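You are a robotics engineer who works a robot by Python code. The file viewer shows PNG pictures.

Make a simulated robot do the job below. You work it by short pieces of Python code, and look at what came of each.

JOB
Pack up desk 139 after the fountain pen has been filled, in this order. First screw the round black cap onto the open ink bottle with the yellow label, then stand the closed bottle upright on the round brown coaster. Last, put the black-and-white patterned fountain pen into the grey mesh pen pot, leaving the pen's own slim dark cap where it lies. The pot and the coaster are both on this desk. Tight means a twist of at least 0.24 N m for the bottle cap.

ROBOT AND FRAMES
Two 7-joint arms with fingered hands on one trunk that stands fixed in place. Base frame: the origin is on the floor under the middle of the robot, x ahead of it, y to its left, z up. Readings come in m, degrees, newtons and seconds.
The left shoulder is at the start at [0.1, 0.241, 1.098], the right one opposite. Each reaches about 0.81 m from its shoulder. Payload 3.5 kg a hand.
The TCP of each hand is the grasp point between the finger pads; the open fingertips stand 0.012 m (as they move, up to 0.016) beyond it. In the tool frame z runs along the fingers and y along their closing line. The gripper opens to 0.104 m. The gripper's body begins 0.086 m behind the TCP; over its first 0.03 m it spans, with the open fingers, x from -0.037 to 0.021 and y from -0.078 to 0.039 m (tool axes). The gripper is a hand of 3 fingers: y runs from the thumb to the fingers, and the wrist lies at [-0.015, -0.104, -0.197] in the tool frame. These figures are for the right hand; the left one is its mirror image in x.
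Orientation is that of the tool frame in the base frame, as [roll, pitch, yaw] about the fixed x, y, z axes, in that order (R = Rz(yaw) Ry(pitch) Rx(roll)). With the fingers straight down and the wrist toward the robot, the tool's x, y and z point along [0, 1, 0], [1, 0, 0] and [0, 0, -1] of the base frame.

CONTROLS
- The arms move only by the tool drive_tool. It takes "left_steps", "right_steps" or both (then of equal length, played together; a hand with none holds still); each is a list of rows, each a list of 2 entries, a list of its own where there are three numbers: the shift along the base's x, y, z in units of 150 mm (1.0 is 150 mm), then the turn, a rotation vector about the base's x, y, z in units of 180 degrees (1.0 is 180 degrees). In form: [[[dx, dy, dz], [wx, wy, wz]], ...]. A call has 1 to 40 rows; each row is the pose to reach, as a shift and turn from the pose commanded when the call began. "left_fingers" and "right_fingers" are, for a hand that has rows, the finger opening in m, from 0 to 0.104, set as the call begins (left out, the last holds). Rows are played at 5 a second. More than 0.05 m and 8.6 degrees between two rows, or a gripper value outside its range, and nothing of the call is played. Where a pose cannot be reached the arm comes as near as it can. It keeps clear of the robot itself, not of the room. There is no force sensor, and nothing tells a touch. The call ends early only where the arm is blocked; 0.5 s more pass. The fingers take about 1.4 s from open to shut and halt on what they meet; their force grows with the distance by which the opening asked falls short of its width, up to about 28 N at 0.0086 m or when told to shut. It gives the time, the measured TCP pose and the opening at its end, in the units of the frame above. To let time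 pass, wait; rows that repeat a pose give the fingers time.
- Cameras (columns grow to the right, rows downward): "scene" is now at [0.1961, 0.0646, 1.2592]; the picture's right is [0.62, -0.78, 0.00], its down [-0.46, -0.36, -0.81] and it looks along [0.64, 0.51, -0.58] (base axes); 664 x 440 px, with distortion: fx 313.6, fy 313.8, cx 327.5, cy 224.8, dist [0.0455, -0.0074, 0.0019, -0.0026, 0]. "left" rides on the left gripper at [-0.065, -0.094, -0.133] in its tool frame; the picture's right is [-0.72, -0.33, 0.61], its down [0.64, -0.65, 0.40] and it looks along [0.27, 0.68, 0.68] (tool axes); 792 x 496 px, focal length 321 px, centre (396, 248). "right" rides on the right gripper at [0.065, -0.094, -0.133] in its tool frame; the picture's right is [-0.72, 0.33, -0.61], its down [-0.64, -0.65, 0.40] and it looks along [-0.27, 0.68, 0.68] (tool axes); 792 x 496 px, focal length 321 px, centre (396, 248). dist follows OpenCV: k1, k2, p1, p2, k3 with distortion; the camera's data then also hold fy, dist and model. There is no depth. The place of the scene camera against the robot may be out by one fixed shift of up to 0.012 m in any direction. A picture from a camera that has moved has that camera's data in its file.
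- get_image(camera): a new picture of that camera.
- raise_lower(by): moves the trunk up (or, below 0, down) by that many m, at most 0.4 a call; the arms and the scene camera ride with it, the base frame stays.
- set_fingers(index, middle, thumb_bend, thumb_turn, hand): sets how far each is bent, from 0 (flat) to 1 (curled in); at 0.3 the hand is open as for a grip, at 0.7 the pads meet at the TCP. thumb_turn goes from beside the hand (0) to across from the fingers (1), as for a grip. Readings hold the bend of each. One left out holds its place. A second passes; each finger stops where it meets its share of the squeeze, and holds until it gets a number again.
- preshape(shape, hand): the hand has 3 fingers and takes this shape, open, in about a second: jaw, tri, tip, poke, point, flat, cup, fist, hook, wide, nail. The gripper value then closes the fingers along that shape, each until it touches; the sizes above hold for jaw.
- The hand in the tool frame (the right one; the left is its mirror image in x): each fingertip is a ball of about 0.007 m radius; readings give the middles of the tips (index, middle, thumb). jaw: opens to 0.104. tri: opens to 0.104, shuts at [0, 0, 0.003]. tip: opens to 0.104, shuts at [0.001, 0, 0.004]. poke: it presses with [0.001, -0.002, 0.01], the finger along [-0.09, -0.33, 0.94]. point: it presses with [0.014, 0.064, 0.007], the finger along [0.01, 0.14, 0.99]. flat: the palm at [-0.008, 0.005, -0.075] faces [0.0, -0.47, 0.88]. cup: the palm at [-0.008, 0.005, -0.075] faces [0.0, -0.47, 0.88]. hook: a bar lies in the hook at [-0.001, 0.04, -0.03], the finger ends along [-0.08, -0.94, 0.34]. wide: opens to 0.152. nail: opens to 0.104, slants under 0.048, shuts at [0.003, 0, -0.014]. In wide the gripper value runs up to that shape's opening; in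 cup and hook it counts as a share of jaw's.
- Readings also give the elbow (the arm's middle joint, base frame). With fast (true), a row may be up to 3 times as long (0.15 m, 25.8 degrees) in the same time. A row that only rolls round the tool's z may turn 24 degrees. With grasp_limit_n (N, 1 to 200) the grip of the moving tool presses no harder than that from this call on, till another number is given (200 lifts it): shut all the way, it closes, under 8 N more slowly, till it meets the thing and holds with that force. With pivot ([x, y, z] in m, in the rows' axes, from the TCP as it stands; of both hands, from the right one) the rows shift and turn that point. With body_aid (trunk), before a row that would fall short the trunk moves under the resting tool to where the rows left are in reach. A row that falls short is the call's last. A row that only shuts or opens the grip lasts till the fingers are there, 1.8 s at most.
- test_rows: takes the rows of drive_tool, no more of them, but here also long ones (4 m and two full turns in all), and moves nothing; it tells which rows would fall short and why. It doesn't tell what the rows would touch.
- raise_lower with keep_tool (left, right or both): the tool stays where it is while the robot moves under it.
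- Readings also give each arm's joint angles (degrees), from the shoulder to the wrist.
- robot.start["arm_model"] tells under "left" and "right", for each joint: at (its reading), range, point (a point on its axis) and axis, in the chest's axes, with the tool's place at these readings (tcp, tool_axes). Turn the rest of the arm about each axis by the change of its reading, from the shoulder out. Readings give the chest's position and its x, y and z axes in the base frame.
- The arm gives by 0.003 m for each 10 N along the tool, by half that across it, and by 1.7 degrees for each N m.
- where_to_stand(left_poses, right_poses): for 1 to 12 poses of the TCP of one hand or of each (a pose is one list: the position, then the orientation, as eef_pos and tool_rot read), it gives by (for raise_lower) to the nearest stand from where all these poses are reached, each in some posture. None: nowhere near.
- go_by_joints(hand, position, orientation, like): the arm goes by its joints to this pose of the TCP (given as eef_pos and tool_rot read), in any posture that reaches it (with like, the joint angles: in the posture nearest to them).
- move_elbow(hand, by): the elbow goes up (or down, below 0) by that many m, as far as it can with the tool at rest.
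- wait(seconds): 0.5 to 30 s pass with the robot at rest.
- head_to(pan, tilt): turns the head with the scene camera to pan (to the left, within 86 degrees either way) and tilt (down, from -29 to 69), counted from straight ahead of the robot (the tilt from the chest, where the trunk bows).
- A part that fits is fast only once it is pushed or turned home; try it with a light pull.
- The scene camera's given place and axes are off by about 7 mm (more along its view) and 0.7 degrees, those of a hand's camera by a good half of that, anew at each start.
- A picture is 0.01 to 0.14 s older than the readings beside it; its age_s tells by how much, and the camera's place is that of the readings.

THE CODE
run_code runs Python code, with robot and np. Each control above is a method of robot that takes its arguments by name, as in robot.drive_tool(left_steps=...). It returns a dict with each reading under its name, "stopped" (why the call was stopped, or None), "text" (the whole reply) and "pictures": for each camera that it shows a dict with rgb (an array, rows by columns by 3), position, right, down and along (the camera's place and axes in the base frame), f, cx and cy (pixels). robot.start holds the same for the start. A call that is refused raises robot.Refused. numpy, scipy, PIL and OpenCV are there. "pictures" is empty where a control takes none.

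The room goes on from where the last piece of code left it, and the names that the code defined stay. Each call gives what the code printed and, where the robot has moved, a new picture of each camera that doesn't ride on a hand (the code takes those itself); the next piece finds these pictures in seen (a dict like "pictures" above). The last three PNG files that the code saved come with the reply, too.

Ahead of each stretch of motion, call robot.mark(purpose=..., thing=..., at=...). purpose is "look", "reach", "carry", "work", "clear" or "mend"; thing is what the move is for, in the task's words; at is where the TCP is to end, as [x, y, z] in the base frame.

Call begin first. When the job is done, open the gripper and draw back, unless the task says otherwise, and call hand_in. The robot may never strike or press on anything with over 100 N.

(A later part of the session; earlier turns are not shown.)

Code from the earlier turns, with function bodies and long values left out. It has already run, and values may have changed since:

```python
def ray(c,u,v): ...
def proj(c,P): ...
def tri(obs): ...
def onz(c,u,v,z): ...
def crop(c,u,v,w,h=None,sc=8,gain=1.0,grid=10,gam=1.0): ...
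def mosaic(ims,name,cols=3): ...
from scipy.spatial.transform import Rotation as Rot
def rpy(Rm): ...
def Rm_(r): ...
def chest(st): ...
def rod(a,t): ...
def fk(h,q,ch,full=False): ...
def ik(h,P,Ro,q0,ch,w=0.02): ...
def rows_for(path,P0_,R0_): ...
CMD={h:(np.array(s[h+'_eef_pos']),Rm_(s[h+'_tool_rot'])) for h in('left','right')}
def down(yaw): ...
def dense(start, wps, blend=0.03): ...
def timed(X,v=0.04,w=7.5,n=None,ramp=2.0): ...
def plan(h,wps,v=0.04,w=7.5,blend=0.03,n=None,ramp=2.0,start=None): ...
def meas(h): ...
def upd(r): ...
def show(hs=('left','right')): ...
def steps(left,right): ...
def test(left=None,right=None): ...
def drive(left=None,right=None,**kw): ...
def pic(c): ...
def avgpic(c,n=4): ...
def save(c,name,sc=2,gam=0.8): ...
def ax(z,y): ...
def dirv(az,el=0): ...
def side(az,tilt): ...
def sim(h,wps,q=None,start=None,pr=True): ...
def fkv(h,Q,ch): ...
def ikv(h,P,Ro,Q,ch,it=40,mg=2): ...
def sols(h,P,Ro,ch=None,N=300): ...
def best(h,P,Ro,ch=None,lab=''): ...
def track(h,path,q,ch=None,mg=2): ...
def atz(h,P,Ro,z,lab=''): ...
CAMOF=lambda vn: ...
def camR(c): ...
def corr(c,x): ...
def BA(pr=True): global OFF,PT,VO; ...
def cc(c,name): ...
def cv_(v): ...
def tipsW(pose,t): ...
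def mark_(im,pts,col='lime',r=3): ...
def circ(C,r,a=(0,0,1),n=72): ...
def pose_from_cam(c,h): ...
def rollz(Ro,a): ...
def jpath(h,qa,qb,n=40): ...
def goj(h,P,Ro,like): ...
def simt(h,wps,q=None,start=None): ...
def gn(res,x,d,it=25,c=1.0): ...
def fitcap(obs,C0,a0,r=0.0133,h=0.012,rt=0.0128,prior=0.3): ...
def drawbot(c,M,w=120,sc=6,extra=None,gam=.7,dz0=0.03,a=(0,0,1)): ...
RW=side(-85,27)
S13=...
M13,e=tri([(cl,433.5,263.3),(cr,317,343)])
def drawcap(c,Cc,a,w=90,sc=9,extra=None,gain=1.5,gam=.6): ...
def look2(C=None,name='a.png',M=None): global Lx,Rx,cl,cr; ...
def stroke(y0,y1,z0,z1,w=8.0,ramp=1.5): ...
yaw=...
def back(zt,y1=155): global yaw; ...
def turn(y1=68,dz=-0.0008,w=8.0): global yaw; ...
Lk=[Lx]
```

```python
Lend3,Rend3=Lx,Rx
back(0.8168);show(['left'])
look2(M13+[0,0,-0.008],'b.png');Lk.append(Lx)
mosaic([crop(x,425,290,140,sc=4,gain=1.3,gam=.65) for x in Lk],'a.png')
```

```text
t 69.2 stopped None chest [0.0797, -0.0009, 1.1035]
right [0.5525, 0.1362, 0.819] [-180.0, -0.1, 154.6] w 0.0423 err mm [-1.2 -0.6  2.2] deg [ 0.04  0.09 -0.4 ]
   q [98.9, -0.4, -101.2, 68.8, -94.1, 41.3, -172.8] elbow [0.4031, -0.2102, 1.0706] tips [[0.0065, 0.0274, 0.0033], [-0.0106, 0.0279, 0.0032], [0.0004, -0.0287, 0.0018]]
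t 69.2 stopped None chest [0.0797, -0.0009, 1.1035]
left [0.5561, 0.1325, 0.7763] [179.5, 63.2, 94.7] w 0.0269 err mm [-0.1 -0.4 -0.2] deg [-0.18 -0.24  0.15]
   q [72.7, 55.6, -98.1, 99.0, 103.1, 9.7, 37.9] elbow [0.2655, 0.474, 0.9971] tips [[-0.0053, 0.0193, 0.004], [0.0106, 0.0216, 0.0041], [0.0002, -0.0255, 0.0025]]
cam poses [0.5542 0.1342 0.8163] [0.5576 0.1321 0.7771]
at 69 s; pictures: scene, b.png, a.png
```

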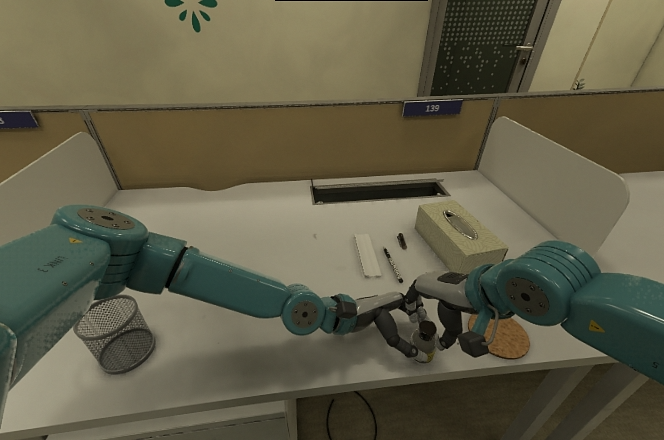

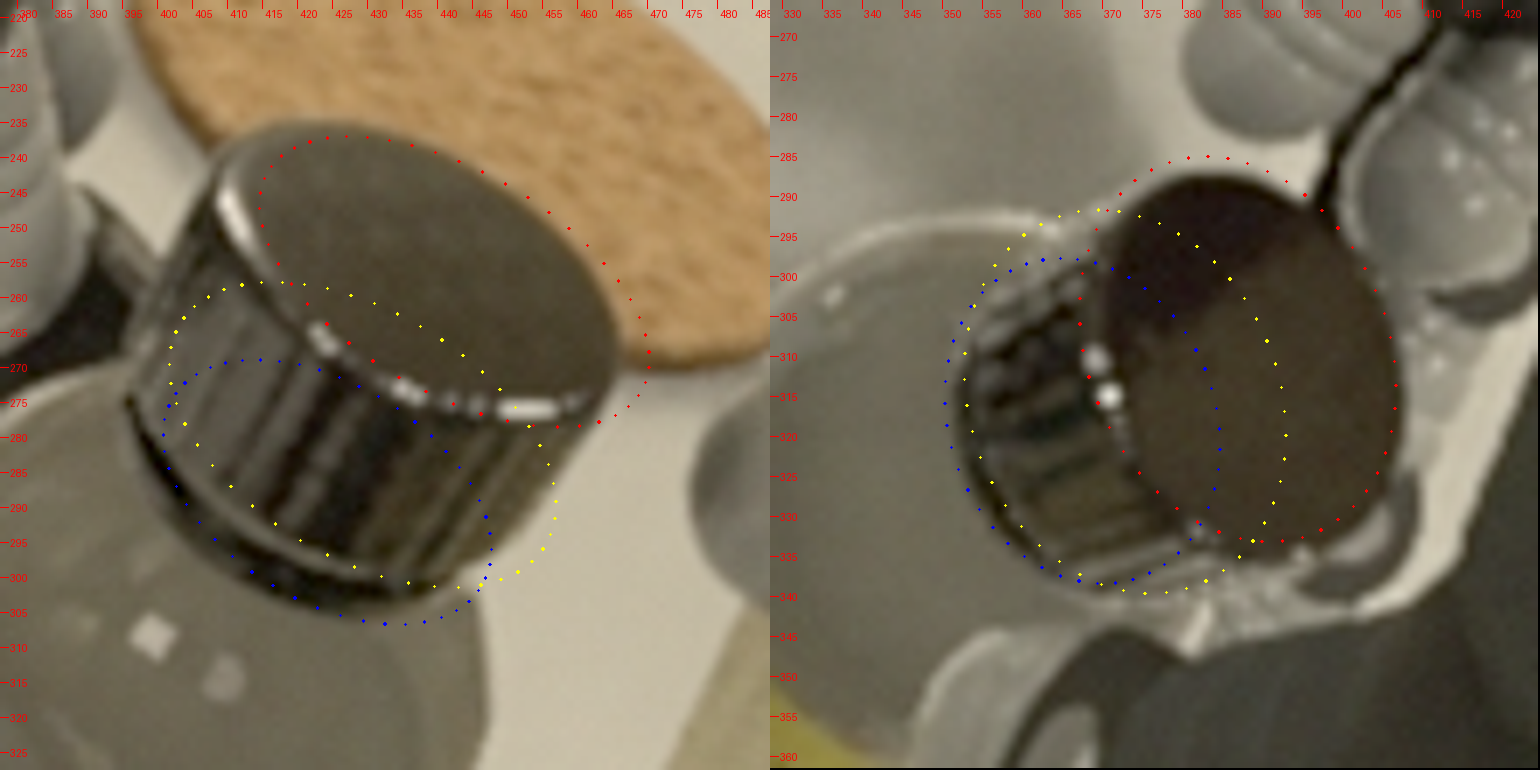

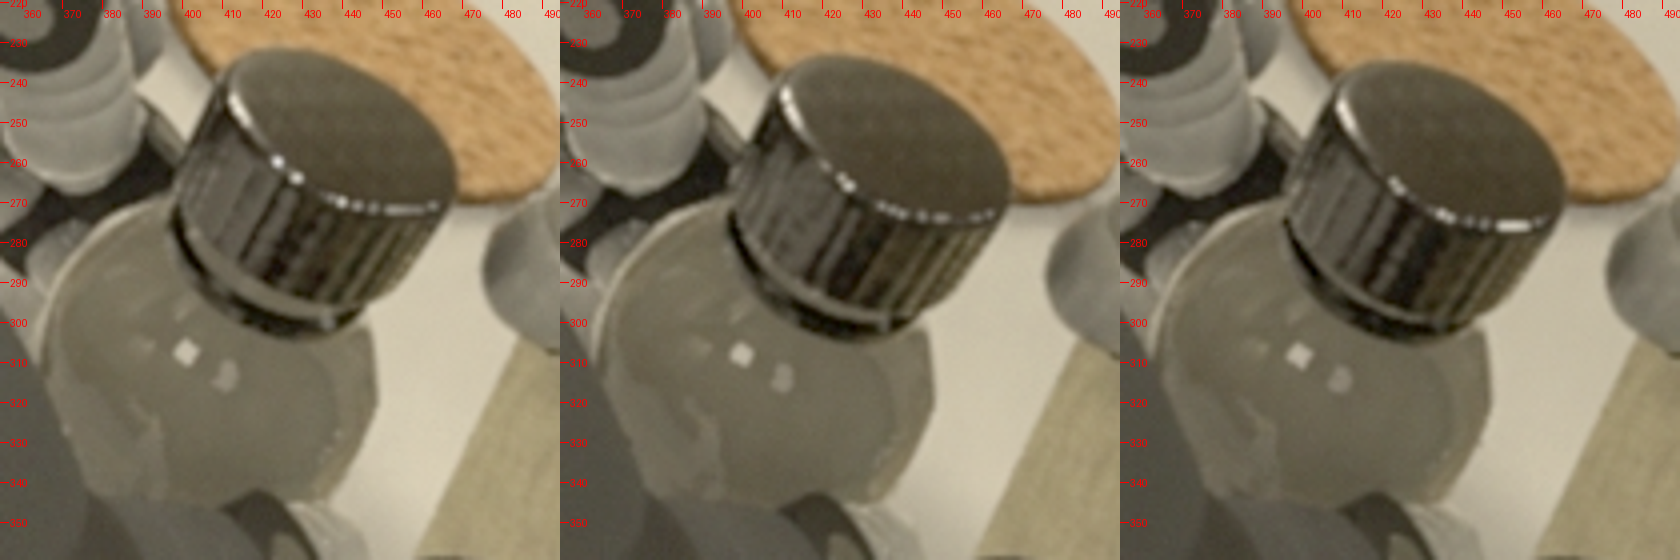

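```python
turn(dz=-0.0012)
look2(M13+[0,0,-0.0085]);save(Rx,'right.png');Lend4,Rend4=Lx,Rx
```

```text
t 74.0 stopped None chest [0.0812, 0.0009, 1.102]
right [0.5546, 0.1378, 0.817] [-179.9, 0.1, 67.8] w 0.0175 err mm [-2.3 -0.2  1.4] deg [-0.06  0.13 -0.2 ]
   q [91.8, -22.2, -93.1, 54.1, -135.5, 91.5, -79.7] elbow [0.3649, -0.1007, 1.0405] tips [[0.0057, 0.0159, 0.0038], [-0.0118, 0.0142, 0.0048], [-0.0003, -0.0176, 0.0027]]
t 74.0 stopped None chest [0.0812, 0.0009, 1.102]
left [0.5562, 0.1328, 0.7764] [179.8, 63.2, 94.9] w 0.027 err mm [ 0.  -0.1 -0.1] deg [-0.19 -0.11  0.08]
   q [73.2, 55.8, -98.4, 99.2, 103.9, 9.6, 37.3] elbow [0.2675, 0.4716, 0.9987] tips [[-0.0053, 0.0193, 0.004], [0.0106, 0.0216, 0.0041], [0.0002, -0.0255, 0.0025]]
cam poses [0.556  0.1374 0.8153] [0.5577 0.1325 0.7772]
at 74 s; pictures: scene, a.png, right.png
```

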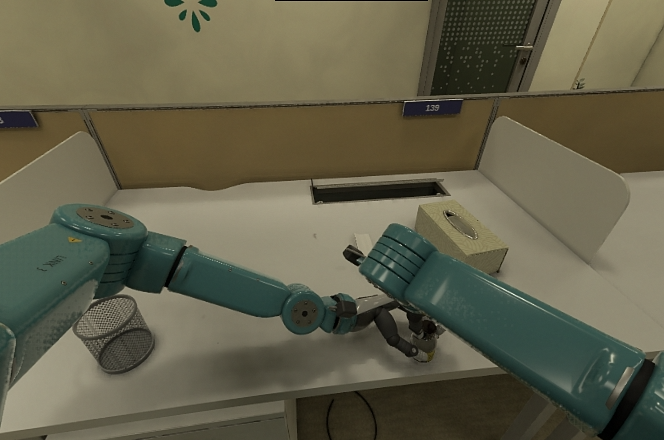

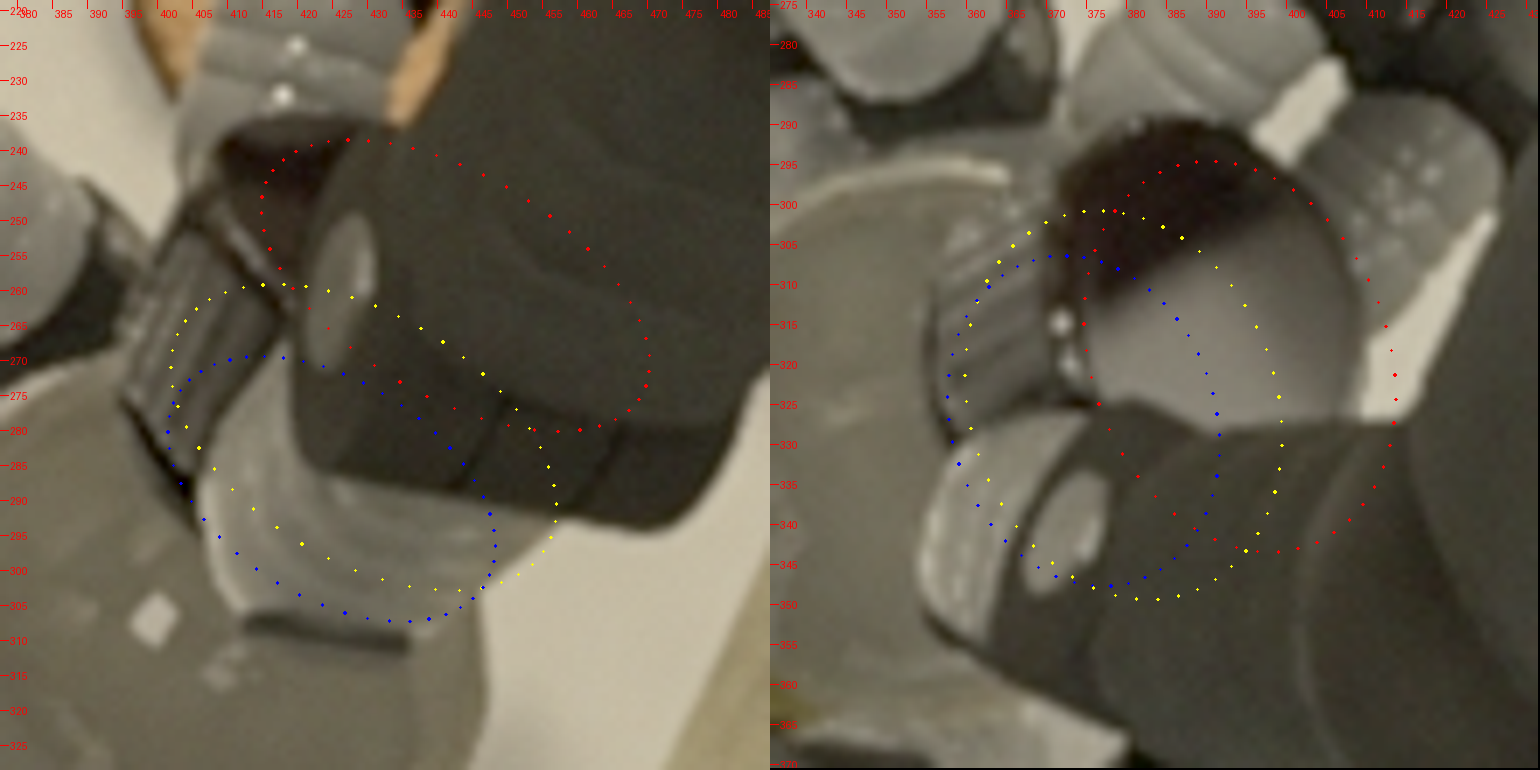

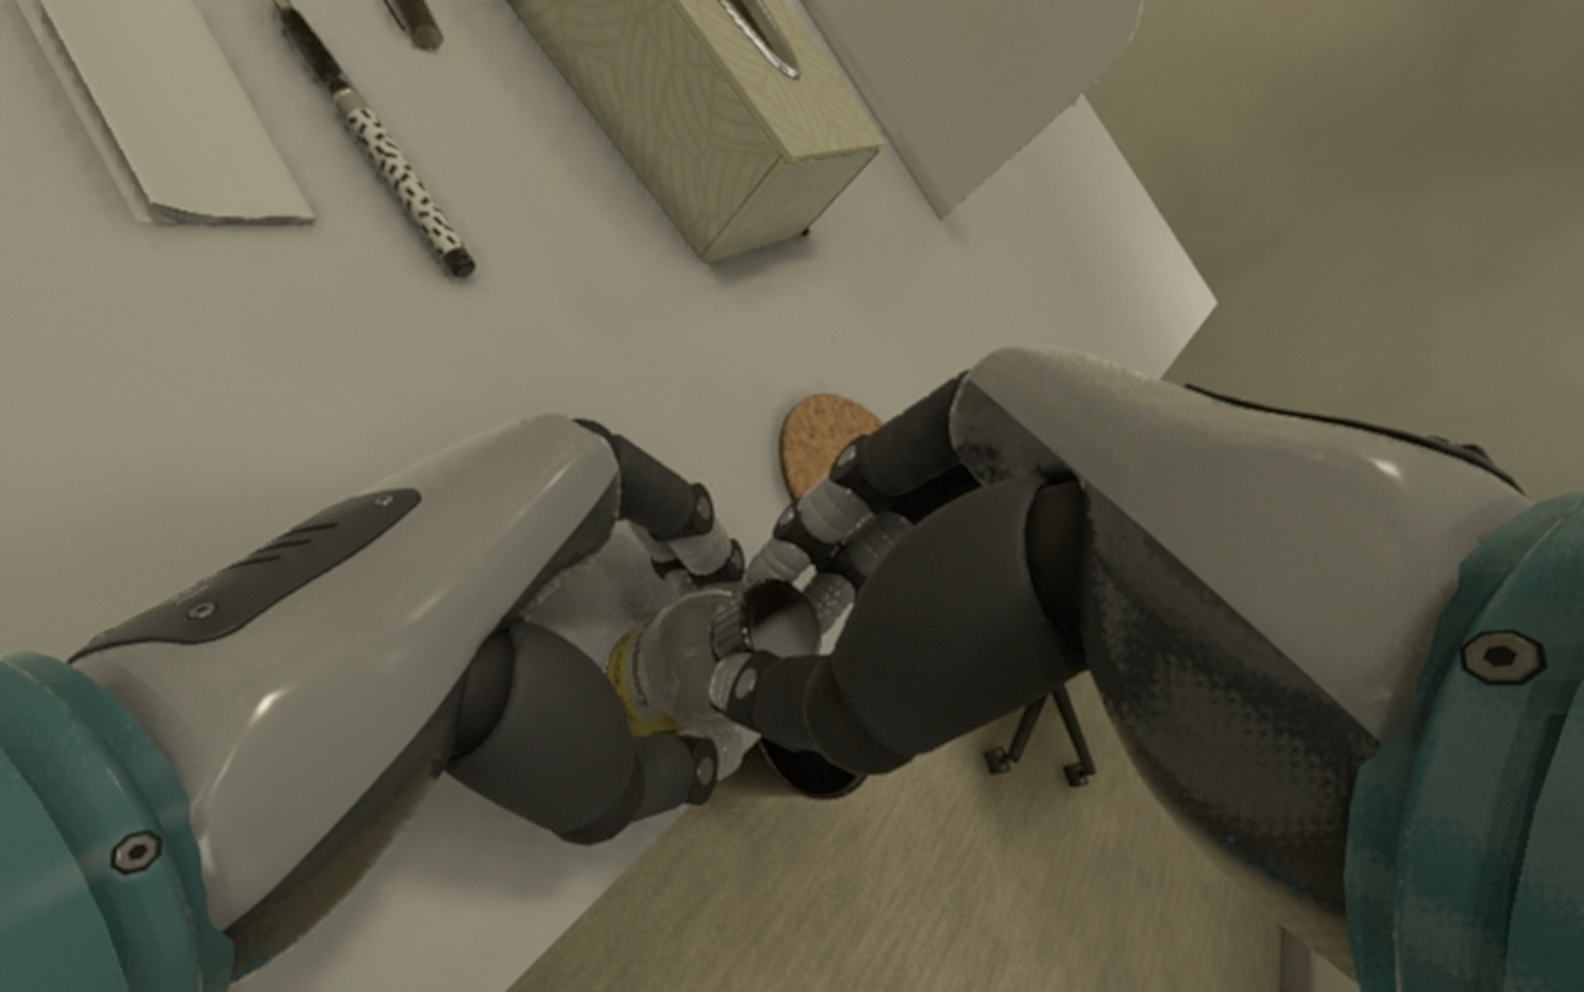

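```python
mosaic([crop(x,350,335,110,sc=7,gain=1.4,gam=.7) for x in (Rend3,Rend4)],'a.png',2)
mosaic([crop(x,425,370,60,sc=12,gain=1.2,gam=.7) for x in (S13,seen['scene'])],'b.png',2)
```

```text
at 74 s; pictures: a.png, b.png
```

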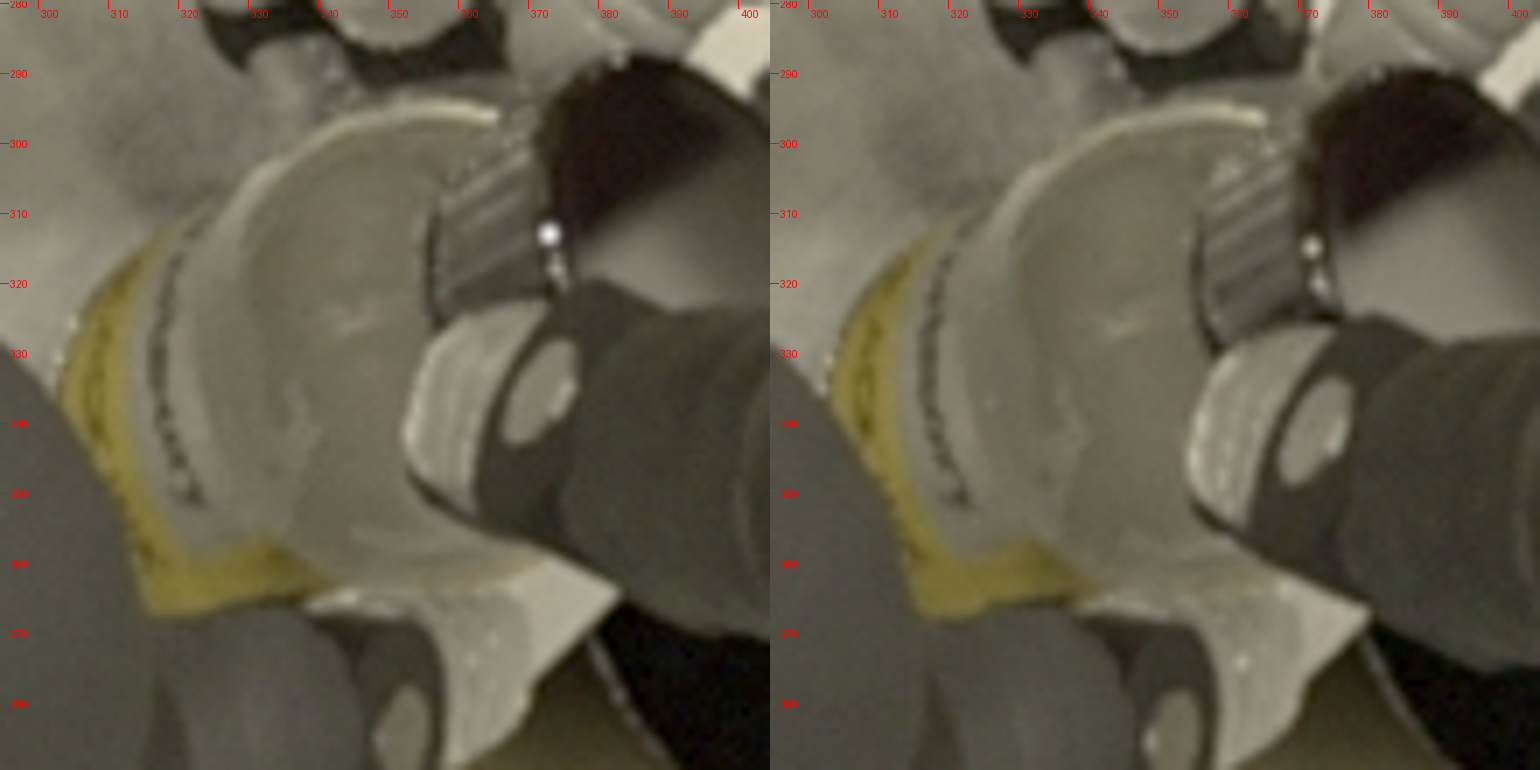

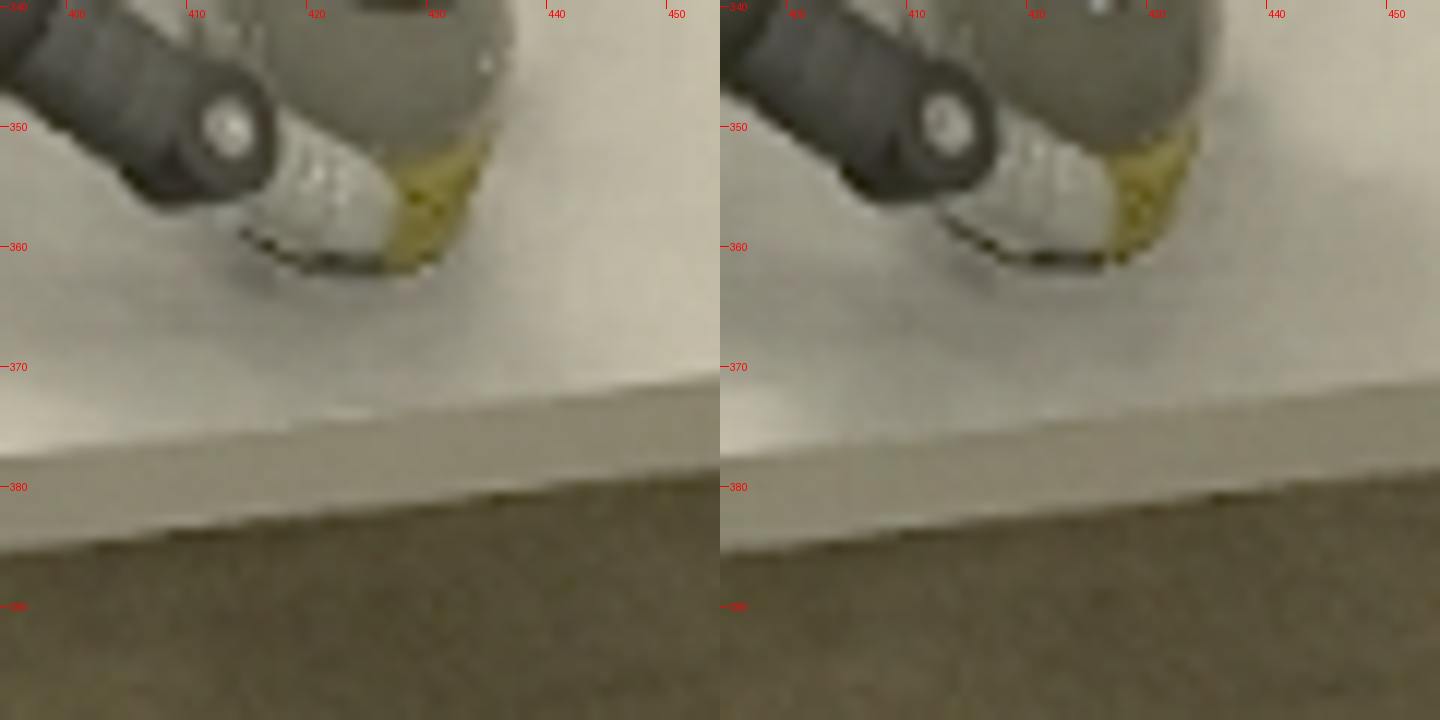

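```python
back(0.8160);show(['left'])
look2(M13+[0,0,-0.0088],'b.png');Lk.append(Lx)
turn(dz=-0.001)
look2(M13+[0,0,-0.009],'b.png');Lend5,Rend5=Lx,Rx
mosaic([crop(x,425,280,110,sc=5,gain=1.3,gam=.65) for x in Lk[-3:]]+[crop(x,365,325,110,sc=5,gain=1.4,gam=.7) for x in (Rend3,Rend4,Rend5)],'a.png')
```

```text
t 78.1 stopped None chest [0.0812, 0.0007, 1.1022]
right [0.5523, 0.1355, 0.8165] [179.8, 0.1, 154.7] w 0.0391 err mm [-1.4 -1.3  0.5] deg [ 0.14 -0.18 -0.3 ]
   q [99.0, -0.1, -101.1, 69.5, -94.8, 41.2, -172.2] elbow [0.4023, -0.2135, 1.0722] tips [[0.0063, 0.0273, 0.004], [-0.0108, 0.0271, 0.0035], [-0.0001, -0.0284, 0.003]]
t 78.1 stopped None chest [0.0812, 0.0007, 1.1022]
left [0.5561, 0.1326, 0.7763] [179.5, 63.2, 94.7] w 0.0272 err mm [-0.1 -0.3 -0.2] deg [-0.18 -0.24  0.15]
   q [73.1, 55.8, -98.4, 99.2, 103.9, 9.7, 37.3] elbow [0.2675, 0.4716, 0.9987] tips [[-0.0053, 0.0193, 0.004], [0.0106, 0.0216, 0.0041], [0.0002, -0.0255, 0.0025]]
cam poses [0.5535 0.1343 0.8161] [0.5576 0.1323 0.777 ]
t 82.3 stopped None chest [0.0809, -0.0004, 1.1027]
right [0.5555, 0.1373, 0.8162] [-180.0, -0.2, 67.6] w 0.0175 err mm [-1.4 -0.7  1.2] deg [ 0.19 -0.08 -0.4 ]
   q [91.7, -22.0, -93.4, 54.3, -135.4, 91.1, -79.2] elbow [0.3661, -0.0992, 1.0448] tips [[0.0051, 0.0147, 0.0035], [-0.0116, 0.0147, 0.003], [-0.0043, -0.018, 0.0028]]
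t 82.3 stopped None chest [0.0809, -0.0004, 1.1027]
left [0.5571, 0.1312, 0.777] [179.9, 63.1, 94.7] w 0.0271 err mm [ 0.9 -1.7  0.5] deg [-0.1  -0.05 -0.21]
   q [72.8, 55.6, -97.9, 98.9, 102.9, 9.2, 38.2] elbow [0.2658, 0.4709, 0.9963] tips [[-0.0054, 0.0203, 0.003], [0.0106, 0.0216, 0.0041], [0.001, -0.0252, 0.0033]]
cam poses [0.5558 0.1369 0.814 ] [0.5565 0.1303 0.7767]
at 82 s; pictures: scene, b.png, a.png
```

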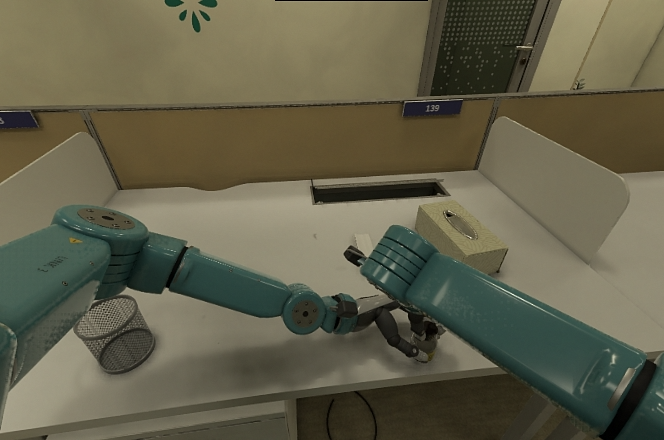

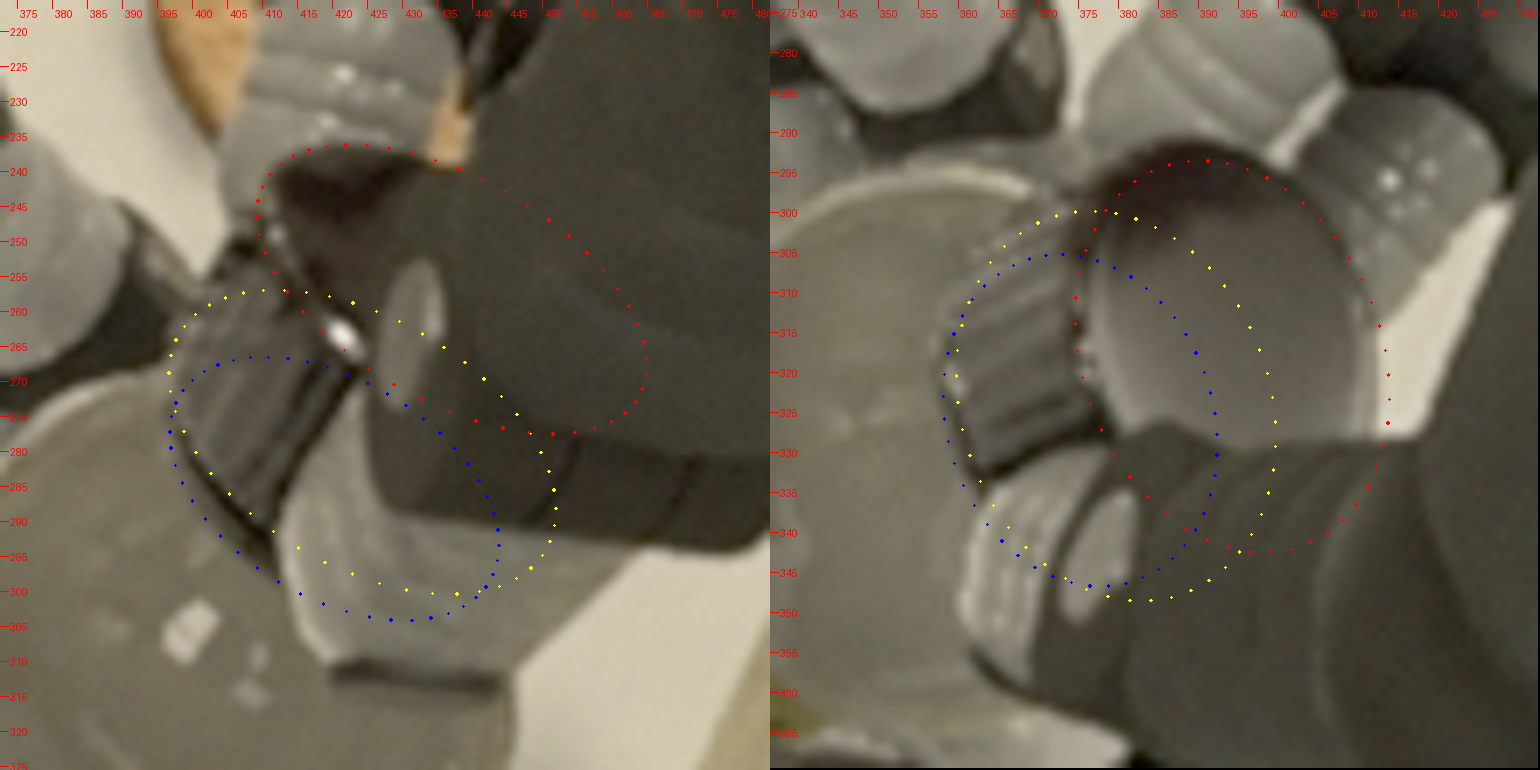

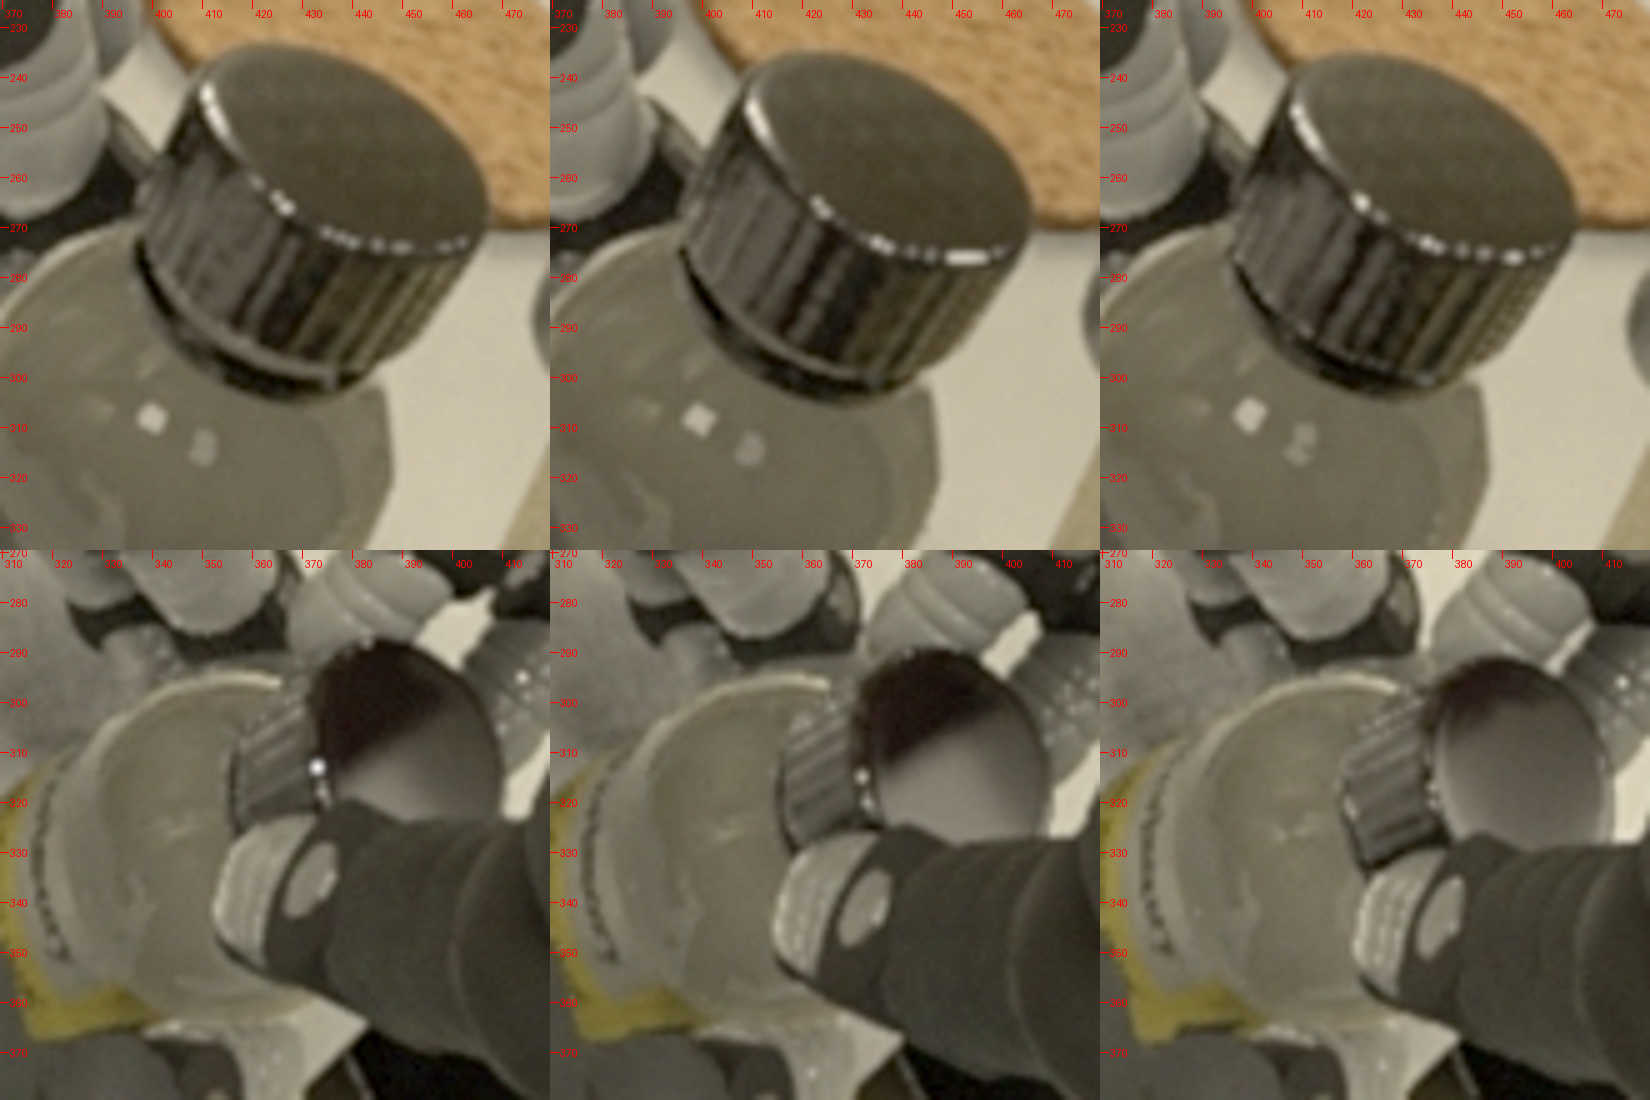

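```python
back(0.8158);show(['left'])
look2(M13+[0,0,-0.009],'b.png');Lk.append(Lx);Ra6=Rx
turn(y1=115,dz=-0.0004,w=6)
look2(M13+[0,0,-0.0092],'b.png');Lend6,Rend6=Lx,Rx
mosaic([crop(x,425,280,110,sc=5,gain=1.3,gam=.65) for x in Lk[-2:]+[Lend6]]+[crop(x,365,325,138,sc=4,gain=1.4,gam=.7) for x in (Ra6,Rend6)],'a.png')
def camyaw(c,h): return np.degrees(Rot.from_matrix(pose_from_cam(c,h)[1]@RW.T).as_rotvec()).round(2)
for n,x in [('k%d'%i,x) for i,x in enumerate(Lk)]+[('e3',Lend3),('e4',Lend4),('e5',Lend5),('e6',Lend6)]: print(n,camyaw(x,'left'),pose_from_cam(x,'left')[0])
```

```text
t 86.1 stopped None chest [0.0818, 0.0002, 1.1028]
right [0.5527, 0.1361, 0.8159] [179.9, 0.2, 154.7] w 0.0398 err mm [-1.  -0.7  0.1] deg [ 0.01 -0.22 -0.3 ]
   q [99.4, -0.5, -101.9, 69.1, -94.1, 40.8, -172.2] elbow [0.4009, -0.2085, 1.0741] tips [[0.0061, 0.0271, 0.0043], [-0.0113, 0.0269, 0.0038], [-0.0003, -0.0276, 0.0027]]
t 86.1 stopped None chest [0.0818, 0.0002, 1.1028]
left [0.5558, 0.1335, 0.7772] [179.9, 63.1, 95.0] w 0.0271 err mm [-0.4  0.6  0.7] deg [-0.1  -0.05  0.09]
   q [73.0, 55.8, -98.3, 99.2, 103.9, 9.7, 37.3] elbow [0.268, 0.4763, 0.9986] tips [[-0.005, 0.0191, 0.0041], [0.0106, 0.0216, 0.0041], [-0.0005, -0.0261, 0.0025]]
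cam poses [0.5539 0.1349 0.8164] [0.5568 0.131  0.7764]
t 89.3 stopped None chest [0.0803, -0.0005, 1.1025]
right [0.5544, 0.1374, 0.8151] [179.7, -0.1, 115.4] w 0.0164 err mm [-0.5 -0.6 -0.3] deg [ 0.22 -0.23  0.4 ]
   q [94.4, -4.2, -96.0, 76.1, -130.9, 64.0, -114.1] elbow [0.3964, -0.1878, 1.0518] tips [[0.0051, 0.0156, 0.004], [-0.0125, 0.0133, 0.0043], [-0.0052, -0.0185, 0.0021]]
t 89.3 stopped None chest [0.0803, -0.0005, 1.1025]
left [0.5547, 0.1305, 0.7767] [-179.5, 63.1, 95.1] w 0.0259 err mm [-1.5 -2.4  0.2] deg [-0.12  0.22 -0.35]
   q [72.5, 55.6, -97.6, 99.0, 102.3, 9.0, 38.6] elbow [0.2669, 0.4729, 0.9974] tips [[-0.0059, 0.0201, 0.0051], [0.0118, 0.0223, 0.0054], [0.0015, -0.025, 0.0028]]
cam poses [0.553  0.1375 0.8145] [0.5555 0.1302 0.7766]
k0 [ 0.04 -0.16  0.11] [0.5568 0.1311 0.7772]
k1 [ 0.02 -0.16  0.11] [0.5568 0.131  0.7772]
k2 [-0.04 -0.1   0.12] [0.5576 0.1321 0.7771]
k3 [-0.04 -0.09  0.14] [0.5576 0.1323 0.777 ]
k4 [-0.08 -0.11  0.11] [0.5568 0.131  0.7764]
e3 [ 0.06 -0.21  0.1 ] [0.5568 0.1306 0.7783]
e4 [-0.04 -0.02  0.09] [0.5577 0.1325 0.7772]
e5 [ 0.07 -0.05 -0.07] [0.5565 0.1303 0.7767]
e6 [ 0.1   0.1  -0.34] [0.5555 0.1302 0.7766]
at 89 s; pictures: scene, b.png, a.png
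```

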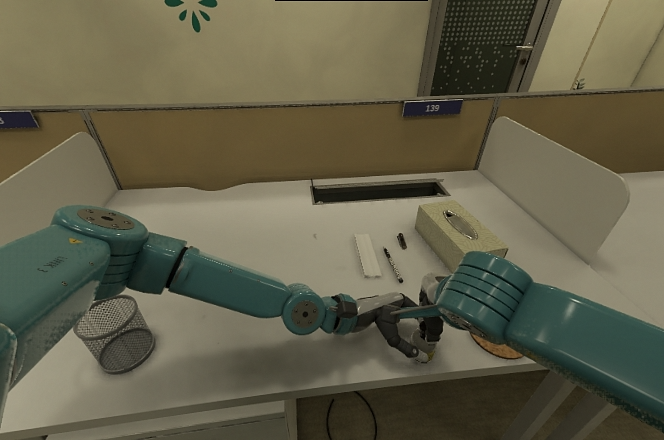

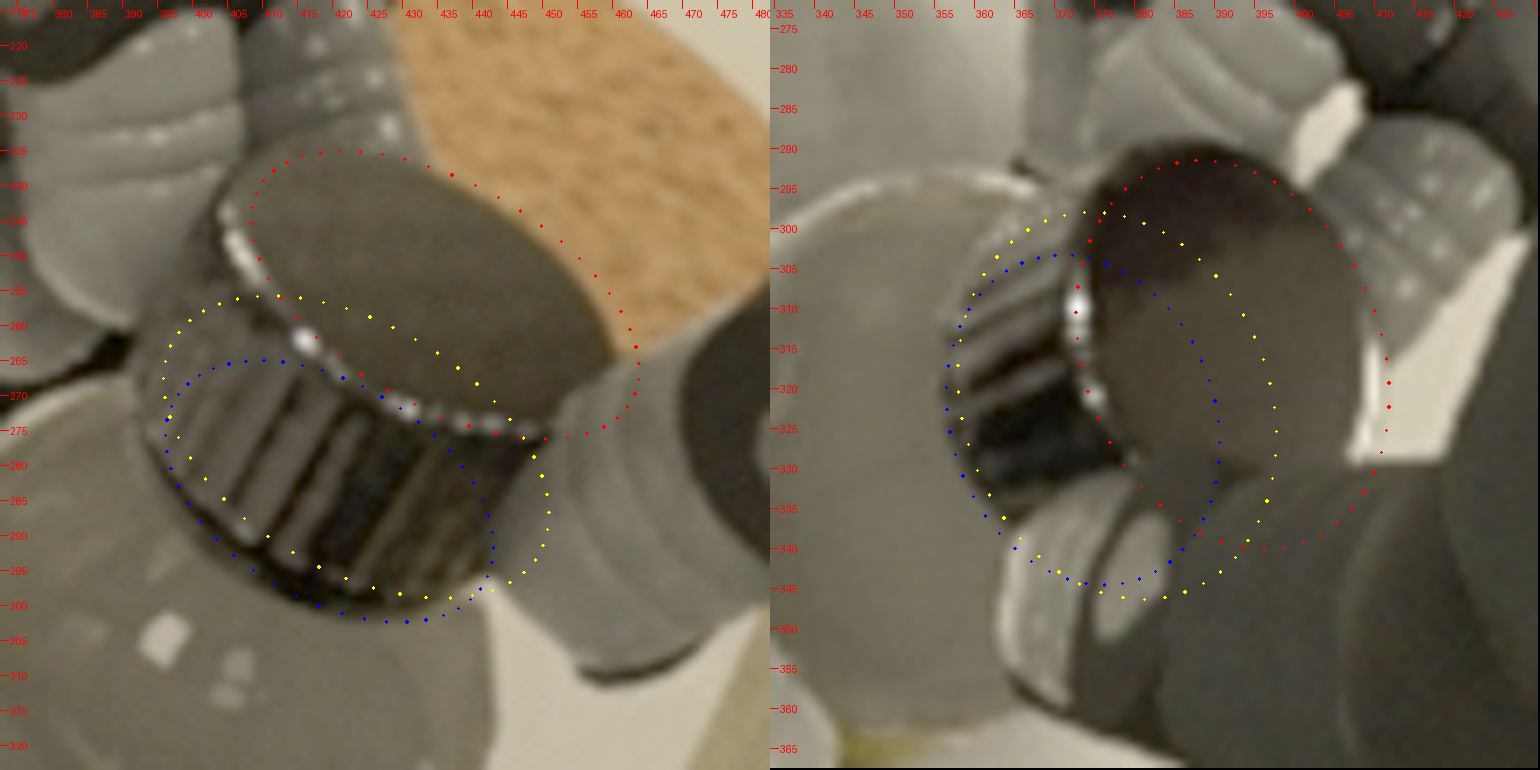

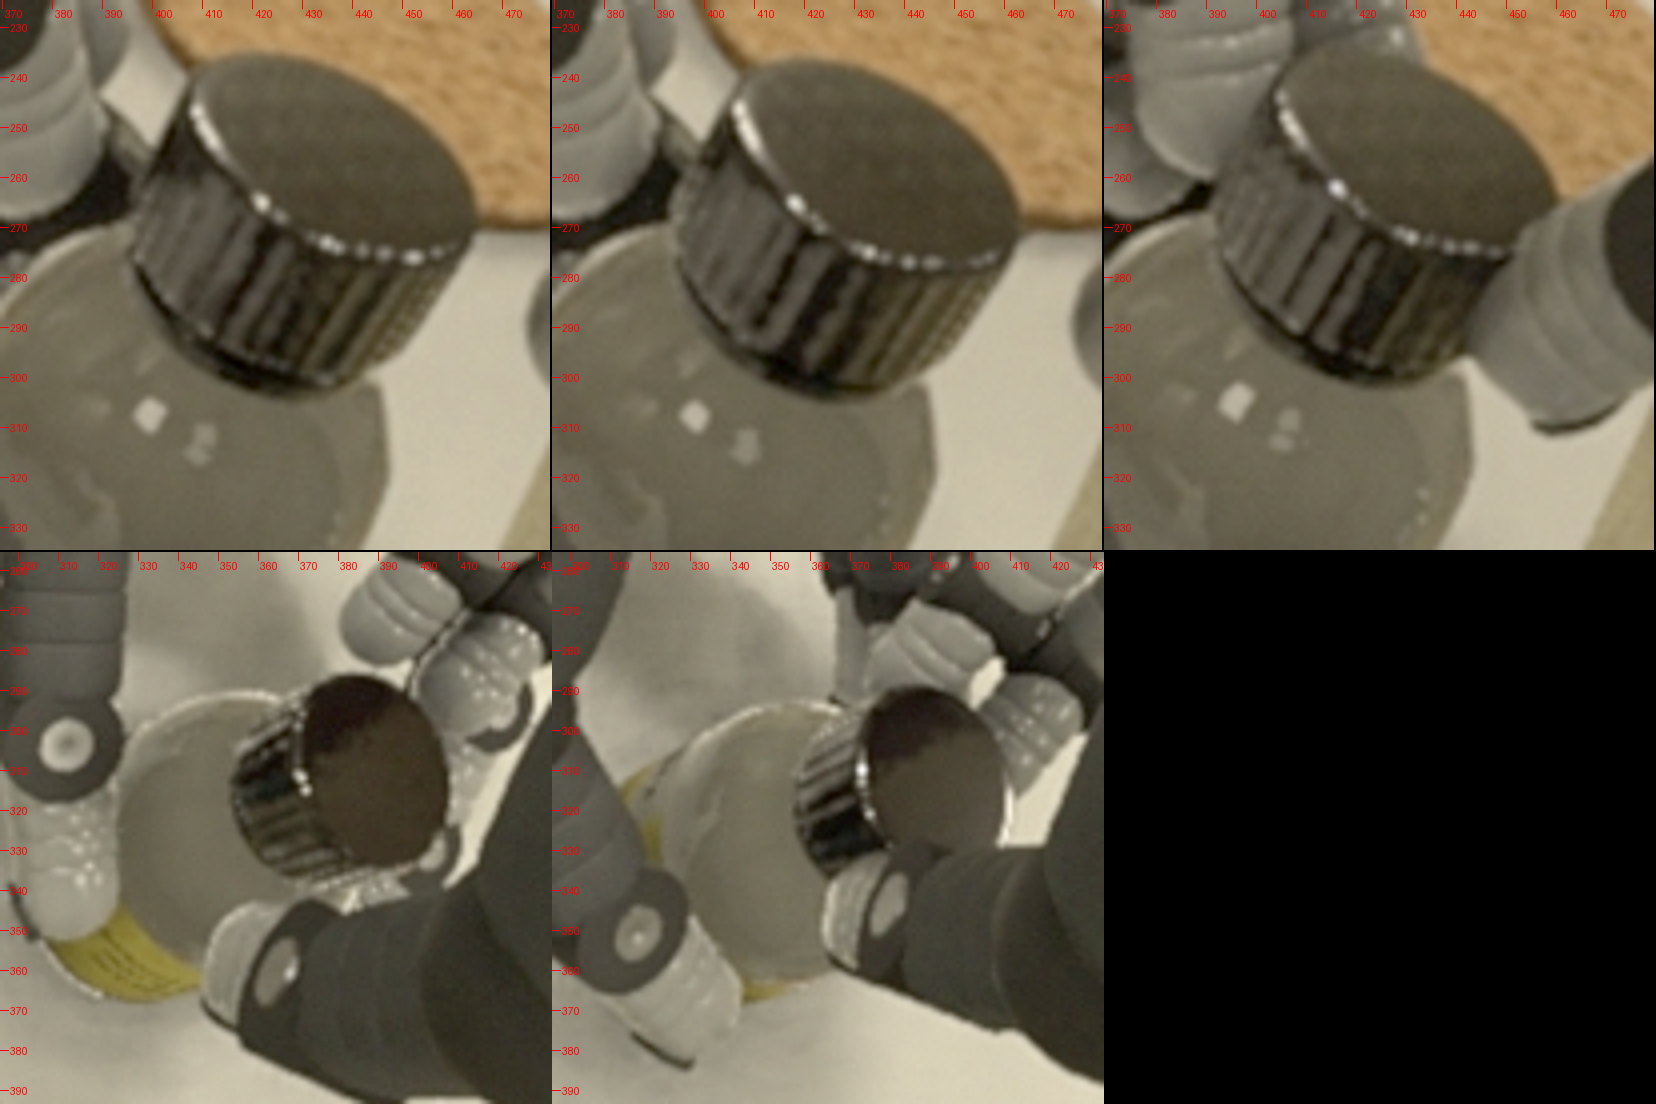

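```python
z=CMD['right'][0][2];pr=stroke(yaw,82,z,z-0.0002,w=5,ramp=1)
drive(right=pr);show(['left']);yaw=82
look2(M13+[0,0,-0.0092],'b.png');Lend7,Rend7=Lx,Rx
print('left',camyaw(Lend7,'left'))
for n,x,y_ in(('e3',Rend3,68),('e4',Rend4,68),('e5',Rend5,68),('a6',Ra6,155),('e6',Rend6,115),('e7',Rend7,82)): print(n,np.degrees(Rot.from_matrix(pose_from_cam(x,'right')[1]@down(y_).T).as_rotvec()).round(2))
mosaic([crop(x,425,280,110,sc=5,gain=1.3,gam=.65) for x in (Lk[-1],Lend6,Lend7)]+[crop(x,355,325,138,sc=4,gain=1.4,gam=.7) for x in (Rend5,Rend6,Rend7)],'a.png')
```

```text
t 91.4 stopped None chest [0.0811, -0.0, 1.1018]
right [0.5558, 0.1405, 0.8168] [179.9, -0.5, 82.1] w 0.0157 err mm [-0.5  2.3  1.6] deg [ 0.48 -0.17  0.1 ]
   q [92.9, -15.6, -94.6, 64.7, -135.3, 84.4, -87.0] elbow [0.3821, -0.1314, 1.0425] tips [[0.006, 0.0168, 0.0039], [-0.0098, 0.0127, 0.0043], [-0.0008, -0.0184, 0.0025]]
t 91.4 stopped None chest [0.0811, -0.0, 1.1018]
left [0.5564, 0.1303, 0.7753] [-179.3, 62.9, 95.5] w 0.0156 err mm [ 0.2 -2.6 -1.2] deg [ 0.07  0.33 -0.12]
   q [73.1, 55.4, -98.5, 99.0, 104.3, 9.4, 37.0] elbow [0.2682, 0.4726, 0.999] tips [[-0.0078, 0.0095, 0.0019], [0.011, 0.0064, -0.0003], [0.0002, -0.0086, -0.001]]
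cam poses [0.5548 0.1382 0.8154] [0.5557 0.1293 0.7751]
left [ 0.12  0.24 -0.14]
e3 [-0.13 -0.09 -0.18]
e4 [-0.12  0.11 -0.2 ]
e5 [ 0.14  0.08 -0.29]
a6 [-0.11 -0.23 -0.19]
e6 [ 0.08 -0.19  0.45]
e7 [ 0.36 -0.06  0.1 ]
at 91 s; pictures: scene, b.png, a.png
```

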